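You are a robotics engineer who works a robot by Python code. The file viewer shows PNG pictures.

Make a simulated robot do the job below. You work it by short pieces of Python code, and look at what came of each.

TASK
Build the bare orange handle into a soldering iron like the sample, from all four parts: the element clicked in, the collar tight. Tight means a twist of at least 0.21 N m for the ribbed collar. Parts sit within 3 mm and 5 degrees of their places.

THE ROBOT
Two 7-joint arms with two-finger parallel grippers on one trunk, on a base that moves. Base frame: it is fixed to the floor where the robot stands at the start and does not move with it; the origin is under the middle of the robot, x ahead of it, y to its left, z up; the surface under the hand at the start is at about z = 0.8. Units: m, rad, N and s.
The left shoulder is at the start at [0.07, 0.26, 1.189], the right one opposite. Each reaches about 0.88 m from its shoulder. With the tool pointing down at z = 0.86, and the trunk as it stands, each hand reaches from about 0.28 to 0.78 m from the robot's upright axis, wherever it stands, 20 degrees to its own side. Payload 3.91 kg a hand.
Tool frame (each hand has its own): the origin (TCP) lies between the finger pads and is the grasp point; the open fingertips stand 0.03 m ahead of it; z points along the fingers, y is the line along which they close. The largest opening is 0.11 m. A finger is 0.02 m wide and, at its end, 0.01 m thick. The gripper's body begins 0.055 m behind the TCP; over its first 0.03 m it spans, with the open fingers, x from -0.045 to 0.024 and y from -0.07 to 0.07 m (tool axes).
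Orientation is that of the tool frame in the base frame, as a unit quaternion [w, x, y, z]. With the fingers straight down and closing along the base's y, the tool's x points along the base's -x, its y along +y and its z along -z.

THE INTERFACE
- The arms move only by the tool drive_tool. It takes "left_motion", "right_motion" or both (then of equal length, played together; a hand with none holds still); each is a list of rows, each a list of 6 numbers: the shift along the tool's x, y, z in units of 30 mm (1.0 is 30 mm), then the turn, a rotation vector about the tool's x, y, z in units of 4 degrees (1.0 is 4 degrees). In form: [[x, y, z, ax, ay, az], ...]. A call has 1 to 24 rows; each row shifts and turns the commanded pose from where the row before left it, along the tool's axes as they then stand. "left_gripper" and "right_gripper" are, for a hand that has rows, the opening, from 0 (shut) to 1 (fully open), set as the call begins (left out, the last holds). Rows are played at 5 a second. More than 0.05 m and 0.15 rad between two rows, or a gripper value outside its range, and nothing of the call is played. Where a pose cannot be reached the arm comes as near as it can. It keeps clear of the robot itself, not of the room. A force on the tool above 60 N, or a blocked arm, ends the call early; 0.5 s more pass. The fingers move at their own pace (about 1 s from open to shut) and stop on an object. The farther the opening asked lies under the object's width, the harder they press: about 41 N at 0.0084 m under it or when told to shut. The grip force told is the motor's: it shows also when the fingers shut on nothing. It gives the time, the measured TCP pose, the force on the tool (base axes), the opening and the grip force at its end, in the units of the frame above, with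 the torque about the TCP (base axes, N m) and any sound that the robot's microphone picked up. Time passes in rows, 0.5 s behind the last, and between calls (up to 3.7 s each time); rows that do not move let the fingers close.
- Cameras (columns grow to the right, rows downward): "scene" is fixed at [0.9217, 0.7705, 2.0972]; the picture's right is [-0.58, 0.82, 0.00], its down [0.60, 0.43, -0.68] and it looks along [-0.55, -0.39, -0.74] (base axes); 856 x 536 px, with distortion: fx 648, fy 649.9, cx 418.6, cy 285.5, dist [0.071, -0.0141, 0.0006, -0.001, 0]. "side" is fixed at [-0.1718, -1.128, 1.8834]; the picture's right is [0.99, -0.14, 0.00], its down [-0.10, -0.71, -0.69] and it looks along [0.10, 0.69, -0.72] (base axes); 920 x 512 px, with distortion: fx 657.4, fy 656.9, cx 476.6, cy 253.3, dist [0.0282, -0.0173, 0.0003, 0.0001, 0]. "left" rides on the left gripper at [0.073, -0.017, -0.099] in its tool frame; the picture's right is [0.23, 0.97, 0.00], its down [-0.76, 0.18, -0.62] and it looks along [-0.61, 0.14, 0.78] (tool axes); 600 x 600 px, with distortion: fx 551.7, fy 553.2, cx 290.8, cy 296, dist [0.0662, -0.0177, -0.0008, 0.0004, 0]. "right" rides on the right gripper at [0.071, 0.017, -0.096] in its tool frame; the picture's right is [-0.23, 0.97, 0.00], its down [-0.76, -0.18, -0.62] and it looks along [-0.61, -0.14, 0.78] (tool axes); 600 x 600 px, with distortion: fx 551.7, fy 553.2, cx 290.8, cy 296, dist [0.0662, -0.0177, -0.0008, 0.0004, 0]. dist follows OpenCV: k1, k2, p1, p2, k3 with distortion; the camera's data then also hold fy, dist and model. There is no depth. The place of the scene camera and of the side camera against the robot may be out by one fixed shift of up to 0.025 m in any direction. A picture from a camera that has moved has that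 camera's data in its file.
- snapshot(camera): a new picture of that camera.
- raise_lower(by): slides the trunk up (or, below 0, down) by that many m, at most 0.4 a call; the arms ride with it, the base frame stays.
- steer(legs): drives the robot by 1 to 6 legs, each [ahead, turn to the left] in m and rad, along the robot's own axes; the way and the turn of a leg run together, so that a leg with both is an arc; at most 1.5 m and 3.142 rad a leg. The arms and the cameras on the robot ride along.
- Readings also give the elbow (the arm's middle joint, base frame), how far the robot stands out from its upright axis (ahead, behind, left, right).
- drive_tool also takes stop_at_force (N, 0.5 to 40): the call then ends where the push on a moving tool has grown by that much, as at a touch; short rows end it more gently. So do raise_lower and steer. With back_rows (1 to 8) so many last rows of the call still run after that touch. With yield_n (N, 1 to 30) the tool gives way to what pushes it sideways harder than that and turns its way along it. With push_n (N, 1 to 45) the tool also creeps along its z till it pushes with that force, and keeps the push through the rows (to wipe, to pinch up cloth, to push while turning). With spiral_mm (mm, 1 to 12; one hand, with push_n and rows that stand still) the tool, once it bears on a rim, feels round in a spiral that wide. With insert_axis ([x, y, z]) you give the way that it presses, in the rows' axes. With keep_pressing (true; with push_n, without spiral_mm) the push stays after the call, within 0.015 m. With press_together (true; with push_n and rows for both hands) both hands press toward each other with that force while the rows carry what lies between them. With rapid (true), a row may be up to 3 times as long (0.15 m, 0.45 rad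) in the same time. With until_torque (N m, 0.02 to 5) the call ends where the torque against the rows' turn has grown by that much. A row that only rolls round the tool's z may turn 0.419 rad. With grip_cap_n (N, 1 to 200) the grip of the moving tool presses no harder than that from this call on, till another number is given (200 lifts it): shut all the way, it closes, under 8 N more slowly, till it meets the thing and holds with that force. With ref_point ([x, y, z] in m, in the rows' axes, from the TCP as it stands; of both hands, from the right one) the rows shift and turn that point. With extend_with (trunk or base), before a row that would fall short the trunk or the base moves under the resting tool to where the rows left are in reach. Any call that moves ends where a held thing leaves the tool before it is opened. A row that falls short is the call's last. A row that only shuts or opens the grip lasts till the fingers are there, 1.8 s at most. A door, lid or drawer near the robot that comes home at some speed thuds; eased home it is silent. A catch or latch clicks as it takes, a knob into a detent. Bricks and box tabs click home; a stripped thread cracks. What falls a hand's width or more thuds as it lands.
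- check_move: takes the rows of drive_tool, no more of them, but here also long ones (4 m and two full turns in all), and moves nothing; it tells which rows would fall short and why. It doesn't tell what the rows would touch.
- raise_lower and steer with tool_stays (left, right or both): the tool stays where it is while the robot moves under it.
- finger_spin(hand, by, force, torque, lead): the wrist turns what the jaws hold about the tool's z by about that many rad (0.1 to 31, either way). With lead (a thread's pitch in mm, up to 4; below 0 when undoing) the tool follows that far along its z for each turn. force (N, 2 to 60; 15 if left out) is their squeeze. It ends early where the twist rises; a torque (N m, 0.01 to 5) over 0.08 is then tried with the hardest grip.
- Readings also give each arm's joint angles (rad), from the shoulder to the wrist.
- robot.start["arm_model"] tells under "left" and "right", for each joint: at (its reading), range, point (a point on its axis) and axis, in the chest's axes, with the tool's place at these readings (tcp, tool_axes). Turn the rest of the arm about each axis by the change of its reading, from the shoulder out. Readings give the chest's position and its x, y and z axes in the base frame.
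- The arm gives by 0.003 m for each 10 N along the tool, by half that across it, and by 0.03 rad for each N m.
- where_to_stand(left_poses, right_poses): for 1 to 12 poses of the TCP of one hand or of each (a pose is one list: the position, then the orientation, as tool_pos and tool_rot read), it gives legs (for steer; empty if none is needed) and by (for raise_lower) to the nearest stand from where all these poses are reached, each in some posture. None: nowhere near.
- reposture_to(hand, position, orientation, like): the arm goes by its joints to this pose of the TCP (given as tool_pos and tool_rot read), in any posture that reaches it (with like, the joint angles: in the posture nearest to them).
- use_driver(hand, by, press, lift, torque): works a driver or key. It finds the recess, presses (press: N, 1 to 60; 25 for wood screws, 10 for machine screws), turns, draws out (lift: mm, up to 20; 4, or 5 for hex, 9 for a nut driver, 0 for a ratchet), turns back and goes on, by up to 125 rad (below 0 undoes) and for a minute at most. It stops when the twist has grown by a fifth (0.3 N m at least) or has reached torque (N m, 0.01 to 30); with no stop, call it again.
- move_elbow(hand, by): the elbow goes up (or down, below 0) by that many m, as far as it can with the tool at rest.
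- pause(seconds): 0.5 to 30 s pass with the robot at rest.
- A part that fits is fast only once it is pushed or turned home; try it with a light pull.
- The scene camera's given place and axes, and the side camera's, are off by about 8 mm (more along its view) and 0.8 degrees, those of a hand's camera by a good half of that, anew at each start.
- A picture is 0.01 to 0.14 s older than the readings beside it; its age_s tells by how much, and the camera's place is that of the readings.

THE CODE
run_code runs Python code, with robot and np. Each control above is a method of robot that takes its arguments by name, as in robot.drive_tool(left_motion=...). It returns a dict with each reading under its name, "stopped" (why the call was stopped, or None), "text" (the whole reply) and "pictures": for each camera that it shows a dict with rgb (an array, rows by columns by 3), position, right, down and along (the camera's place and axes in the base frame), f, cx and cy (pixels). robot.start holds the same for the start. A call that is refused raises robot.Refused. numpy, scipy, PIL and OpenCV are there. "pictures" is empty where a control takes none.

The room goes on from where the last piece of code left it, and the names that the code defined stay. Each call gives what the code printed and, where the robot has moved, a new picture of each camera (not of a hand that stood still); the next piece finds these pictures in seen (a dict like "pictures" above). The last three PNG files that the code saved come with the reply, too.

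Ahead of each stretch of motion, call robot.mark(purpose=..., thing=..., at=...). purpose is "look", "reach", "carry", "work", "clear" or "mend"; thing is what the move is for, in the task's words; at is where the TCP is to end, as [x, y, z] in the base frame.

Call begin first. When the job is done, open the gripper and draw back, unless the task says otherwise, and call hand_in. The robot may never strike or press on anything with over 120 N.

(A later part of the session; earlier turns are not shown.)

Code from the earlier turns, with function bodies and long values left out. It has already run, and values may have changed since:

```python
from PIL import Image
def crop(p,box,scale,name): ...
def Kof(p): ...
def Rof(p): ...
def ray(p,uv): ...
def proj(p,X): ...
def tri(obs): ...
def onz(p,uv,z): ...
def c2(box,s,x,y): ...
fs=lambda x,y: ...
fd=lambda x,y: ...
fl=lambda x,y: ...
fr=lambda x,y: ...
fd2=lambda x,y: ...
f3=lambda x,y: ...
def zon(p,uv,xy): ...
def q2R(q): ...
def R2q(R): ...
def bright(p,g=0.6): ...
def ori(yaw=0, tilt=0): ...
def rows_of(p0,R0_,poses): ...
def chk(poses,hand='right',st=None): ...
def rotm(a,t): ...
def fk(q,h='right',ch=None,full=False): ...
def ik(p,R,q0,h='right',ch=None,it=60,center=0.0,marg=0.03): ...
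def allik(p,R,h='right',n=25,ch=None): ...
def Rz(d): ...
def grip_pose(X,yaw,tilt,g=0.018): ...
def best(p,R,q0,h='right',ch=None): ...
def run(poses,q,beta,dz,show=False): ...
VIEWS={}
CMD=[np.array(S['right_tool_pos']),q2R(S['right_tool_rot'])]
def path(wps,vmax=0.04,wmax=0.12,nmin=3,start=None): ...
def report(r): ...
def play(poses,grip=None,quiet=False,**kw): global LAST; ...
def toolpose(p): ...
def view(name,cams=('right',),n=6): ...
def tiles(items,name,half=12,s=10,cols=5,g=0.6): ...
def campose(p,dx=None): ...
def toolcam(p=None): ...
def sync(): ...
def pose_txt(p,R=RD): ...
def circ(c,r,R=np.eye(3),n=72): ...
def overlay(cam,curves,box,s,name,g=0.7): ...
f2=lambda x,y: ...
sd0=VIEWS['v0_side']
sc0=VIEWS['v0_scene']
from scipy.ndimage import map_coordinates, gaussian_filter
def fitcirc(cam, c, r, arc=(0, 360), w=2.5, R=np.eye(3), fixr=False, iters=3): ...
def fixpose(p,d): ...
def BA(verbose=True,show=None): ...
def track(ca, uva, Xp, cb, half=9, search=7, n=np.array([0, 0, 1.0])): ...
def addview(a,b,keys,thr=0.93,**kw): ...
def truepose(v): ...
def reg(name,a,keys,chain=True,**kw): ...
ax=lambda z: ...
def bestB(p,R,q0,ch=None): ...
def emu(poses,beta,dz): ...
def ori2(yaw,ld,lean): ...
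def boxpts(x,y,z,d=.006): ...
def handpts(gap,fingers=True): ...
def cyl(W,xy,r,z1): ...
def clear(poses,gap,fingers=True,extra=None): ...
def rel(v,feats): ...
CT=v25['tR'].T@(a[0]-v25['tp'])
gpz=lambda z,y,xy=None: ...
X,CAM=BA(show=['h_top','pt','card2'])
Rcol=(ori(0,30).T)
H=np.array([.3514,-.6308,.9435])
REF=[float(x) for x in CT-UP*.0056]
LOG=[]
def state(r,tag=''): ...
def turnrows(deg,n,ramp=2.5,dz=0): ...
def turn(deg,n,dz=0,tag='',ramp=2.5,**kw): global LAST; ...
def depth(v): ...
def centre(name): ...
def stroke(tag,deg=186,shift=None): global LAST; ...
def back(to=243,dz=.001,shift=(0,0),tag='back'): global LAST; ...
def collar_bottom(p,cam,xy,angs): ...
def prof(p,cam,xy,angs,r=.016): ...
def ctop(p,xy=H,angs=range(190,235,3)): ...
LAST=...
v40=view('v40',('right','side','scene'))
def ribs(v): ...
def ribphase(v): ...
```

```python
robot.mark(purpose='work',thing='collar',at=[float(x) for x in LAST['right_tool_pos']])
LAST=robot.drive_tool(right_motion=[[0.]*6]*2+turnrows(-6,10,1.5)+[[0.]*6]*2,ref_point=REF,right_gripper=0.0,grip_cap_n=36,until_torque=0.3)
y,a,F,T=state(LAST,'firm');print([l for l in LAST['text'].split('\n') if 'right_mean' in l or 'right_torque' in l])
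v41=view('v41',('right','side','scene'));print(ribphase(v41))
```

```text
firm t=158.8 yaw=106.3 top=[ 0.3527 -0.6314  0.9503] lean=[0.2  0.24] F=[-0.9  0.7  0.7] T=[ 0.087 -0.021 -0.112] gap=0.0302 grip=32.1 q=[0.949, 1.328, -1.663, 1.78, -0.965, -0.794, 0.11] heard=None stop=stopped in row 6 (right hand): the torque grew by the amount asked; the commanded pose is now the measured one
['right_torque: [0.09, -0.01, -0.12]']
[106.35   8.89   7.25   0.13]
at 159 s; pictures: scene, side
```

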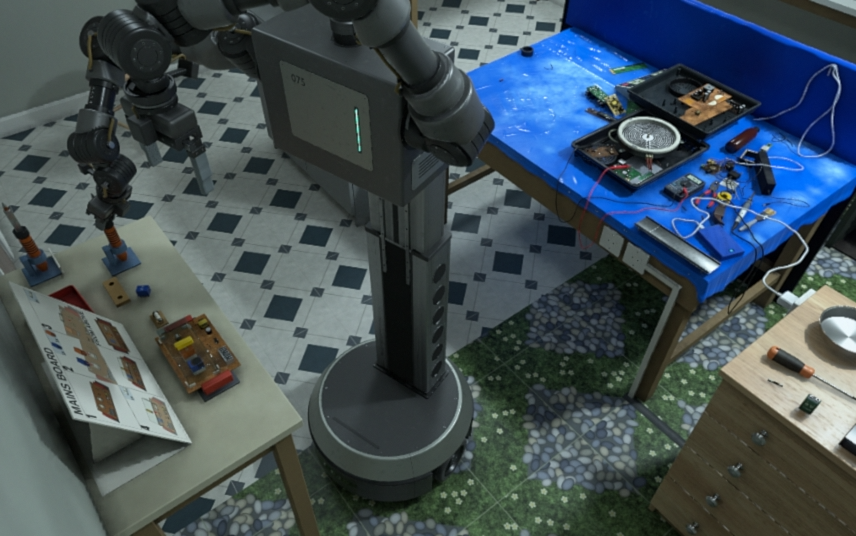

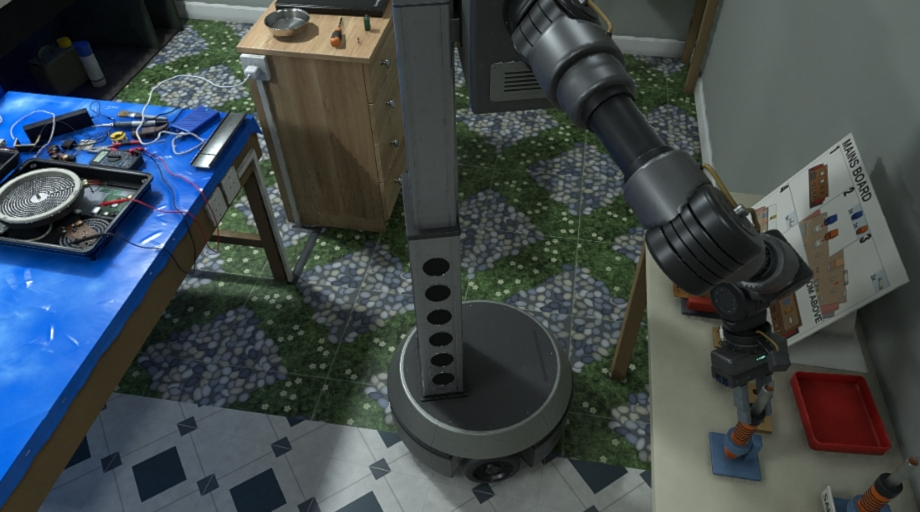

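```python
LAST=robot.drive_tool(right_motion=turnrows(-1.3,4,1.5),ref_point=REF,until_torque=0.8)
y,a,F,T=state(LAST,'hold');print([l for l in LAST['text'].split('\n') if 'right_mean' in l or 'right_torque' in l])
v42=view('v42',('right',));print(ribphase(v42))
```

```text
hold t=159.7 yaw=106.1 top=[ 0.3527 -0.6317  0.9492] lean=[0.18 0.08] F=[-1.9 -1.   0.9] T=[0.165 0.144 0.305] gap=0.0302 grip=32.4 q=[0.949, 1.326, -1.662, 1.78, -0.969, -0.796, 0.115] heard=None stop=None
['right_torque: [0.14, 0.17, 0.28]']
[106.28   8.8    7.07   0.13]
at 160 s; pictures: scene, side
```

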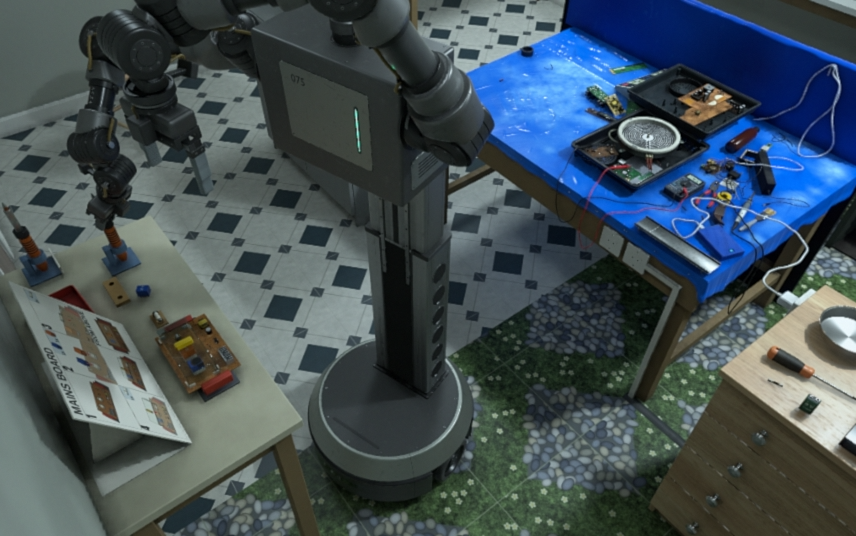

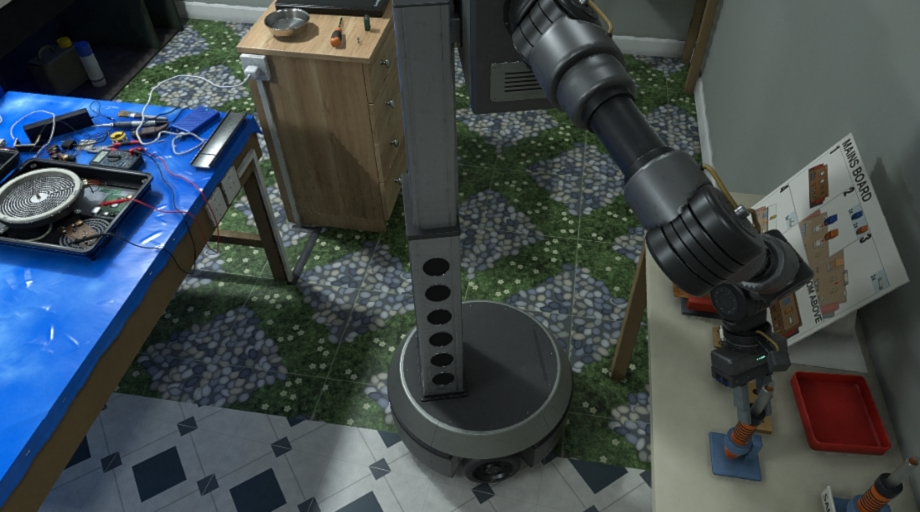

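```python
CMD[:]=[np.array(LAST['right_tool_pos']),q2R(LAST['right_tool_rot'])]
end=CMD[0]-CMD[1][:,2]*.13+[-.01,.045,0]
ps=[tuple(CMD)]+path([(CMD[0]-CMD[1][:,2]*.04,CMD[1]),(end,CMD[1])],vmax=.03)
print(len(ps),clear(ps,.066),end)
c=robot.check_move(right_motion=rows_of(*CMD,ps))['text'];print(c);assert c.startswith('every')
robot.mark(purpose='clear',thing='collar',at=[float(x) for x in end])
rows=rows_of(*CMD,ps);rows[0]=[0.]*6
LAST=robot.drive_tool(right_motion=rows,right_gripper=0.65);report(LAST)
vf=view('vf',('right','side','scene'),n=10)
cf=campose(vf)
cs=dict(CAM['v0_scene']);cs['rgb']=VIEWS['vf_scene']['rgb']
cur=[]
for xy in (H[:2],X['s_ctop'][:2]): cur+=[circ([*xy,.9505],.016,n=20),circ([*xy,1.018],.008,n=14),circ([*xy,1.0405],.001,n=5),circ([*xy,.9315],.016,n=20)]
overlay(cs,cur,(0,180,150,295),8,'a.png')
crop(bright(VIEWS['vf_side']),(690,350,920,512),5,'b.png')
d=[np.clip(np.abs(x['rgb'].astype(int)-y['rgb'])*3,0,255).astype(np.uint8) for x,y in ((VIEWS['vf_side'],sd0),(VIEWS['vf_scene'],sc0))]
Image.fromarray(np.hstack([d[0][170:510,640:920],d[1][180:520,0:300]])).resize((1160,680)).save('c.png')
```

```text
8 {'iron': (0.009, 0), 'sample': (0.152, 0), 'card': (0.185, 0), 'board': (0.201, 0), 'sleeve': (0.453, 7)} [ 0.3218 -0.5128  1.077 ]
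every row is in reach
time_s: 162.6
right_tool_pos: [0.3222, -0.5113, 1.0779]
right_tool_rot: [0.157, 0.768, -0.585, 0.207]
right_force: [0.7, -0.2, 0.0]
right_torque: [-0.01, -0.01, -0.01]
right_finger_gap: 0.0719
right_grip_force: 0.1
right_joint angles: [1.791, 1.033, -2.487, 2.354, -1.454, -0.686, 1.141]
right_elbow: [0.2805, -0.5749, 1.4446]
right joints allow a turn about the tool's z of: [1.745, -4.014]
trunk travel left (down, up): [-0.934, 0.006]
robot x, y, heading: [-0.0028, 0.0019, -0.0]
chest position: [0.0002, 0.0001, 1.4214]
stopped: None
at 163 s; pictures: scene, right, side, a.png, b.png, c.png
```

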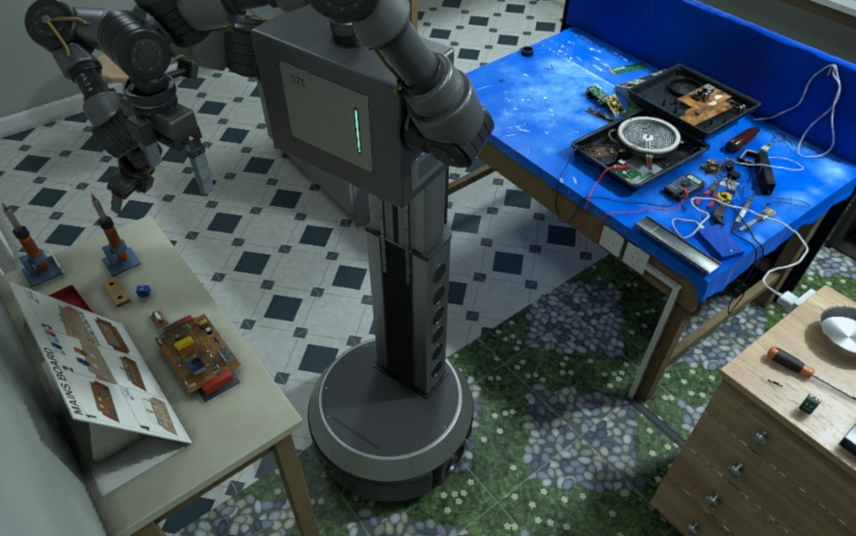

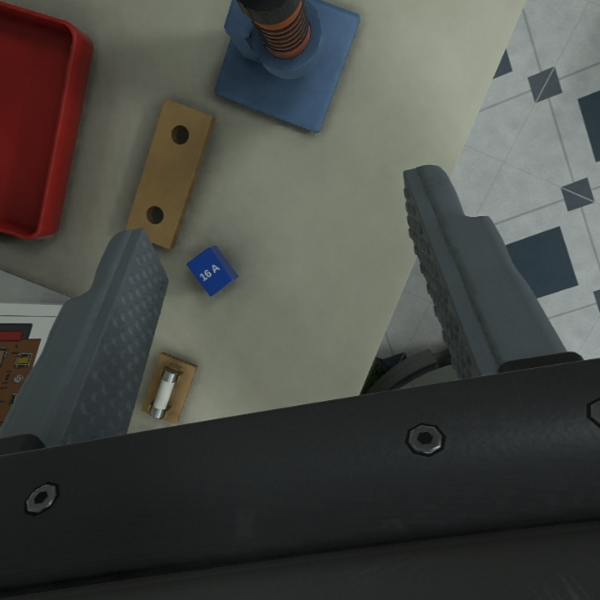

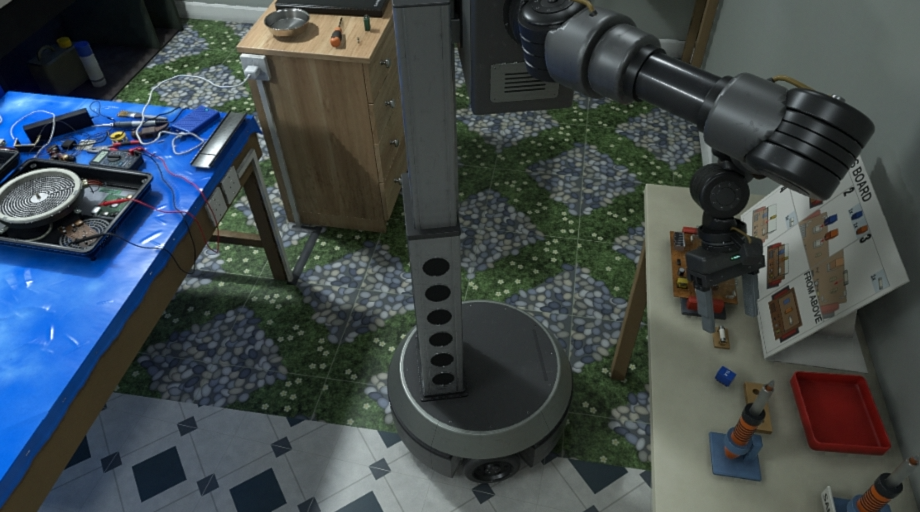

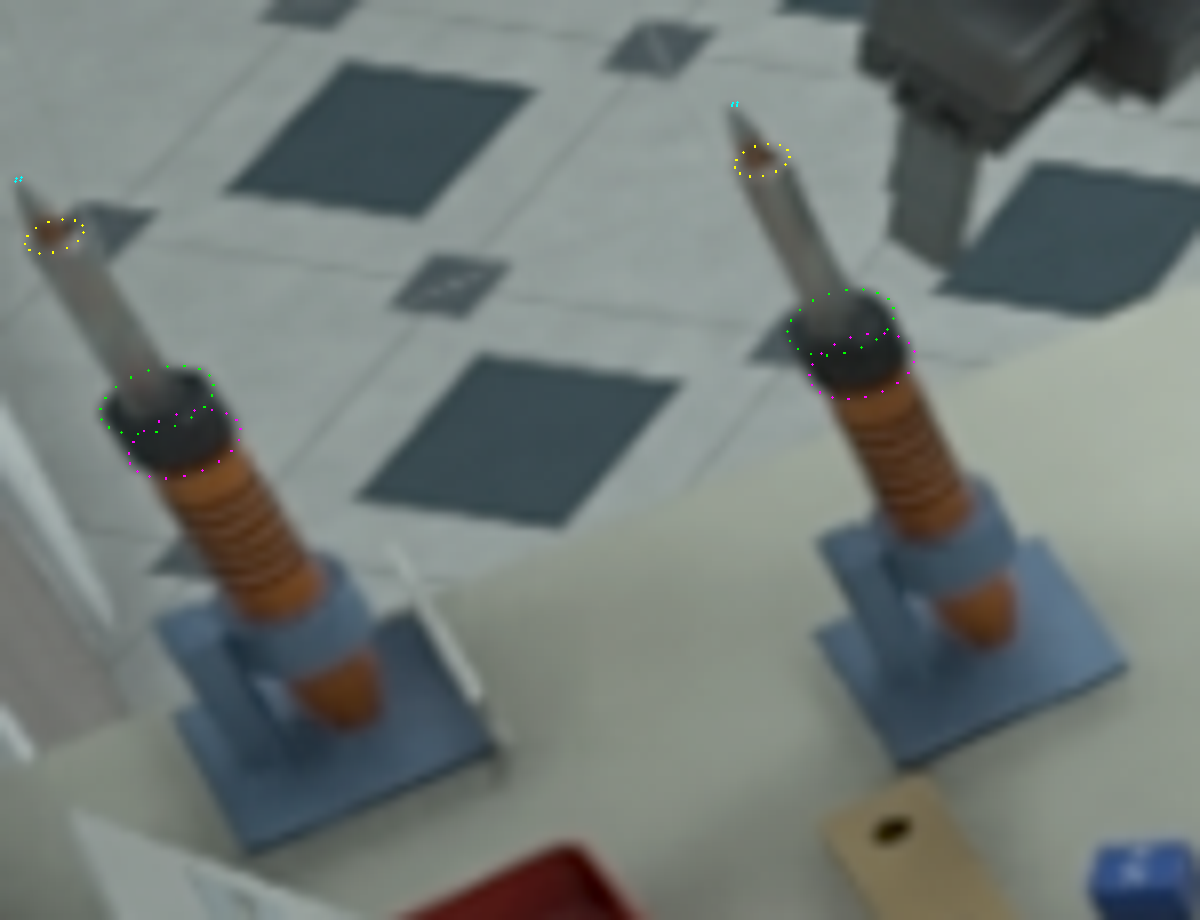

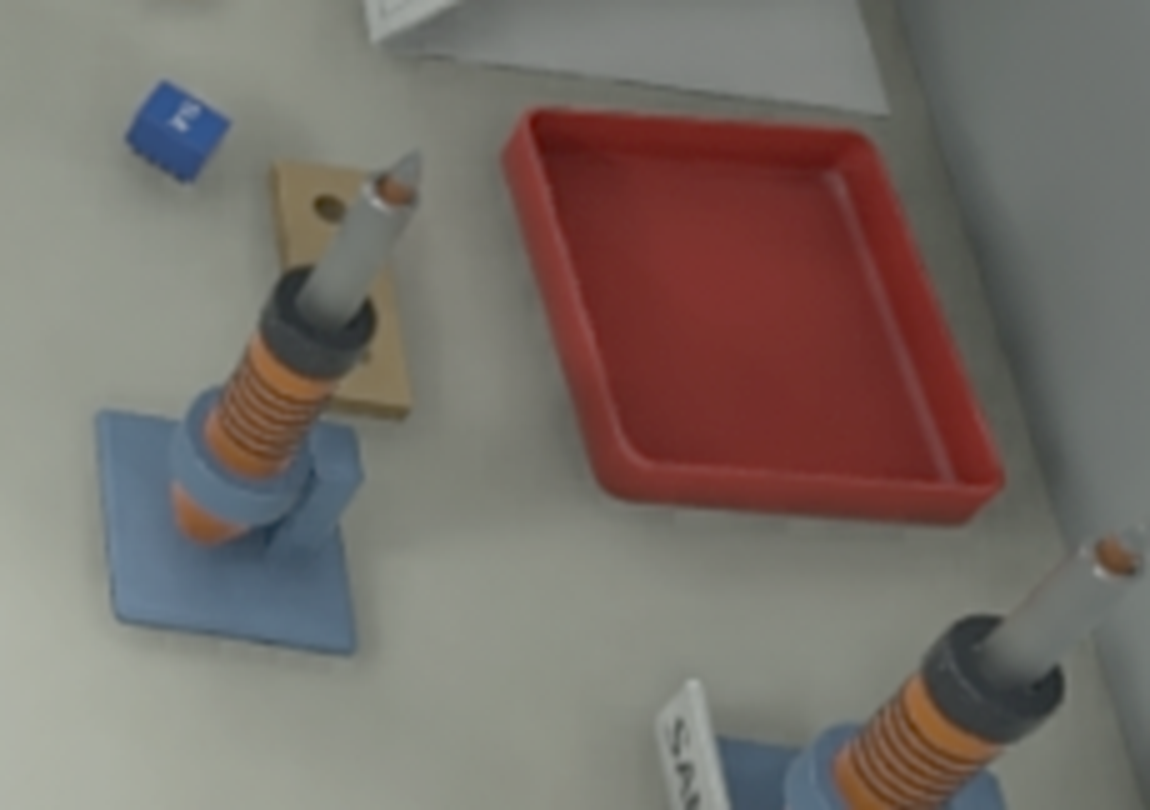

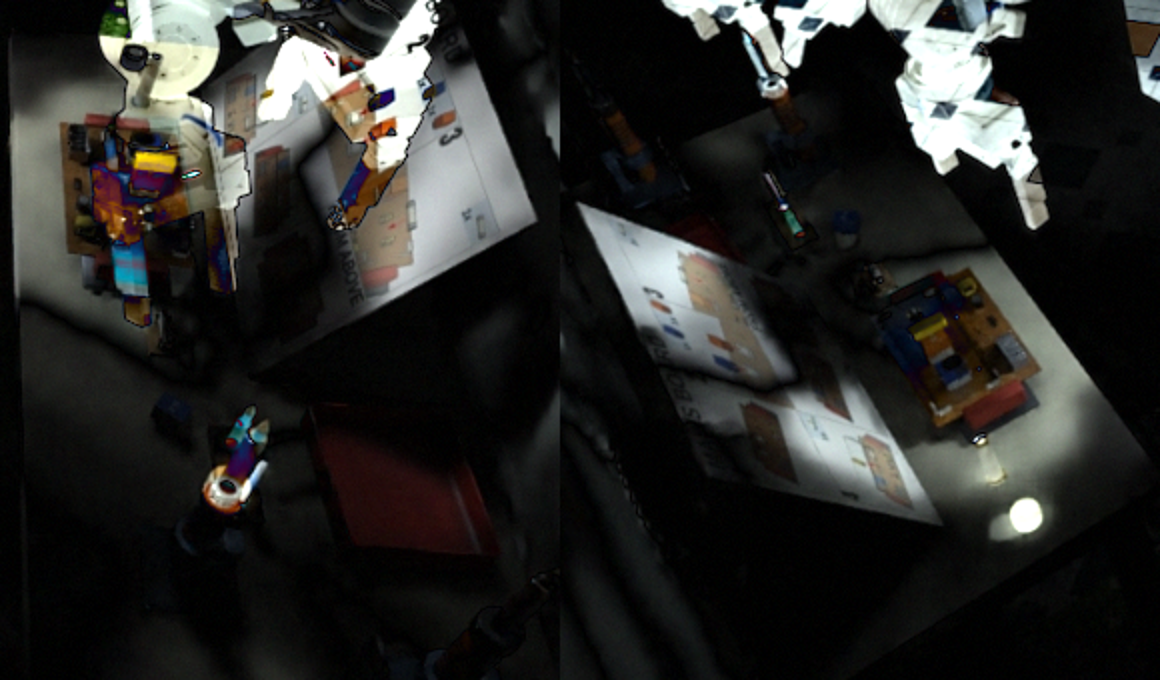

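Request:
hand_in()

```text
Handed in.
```

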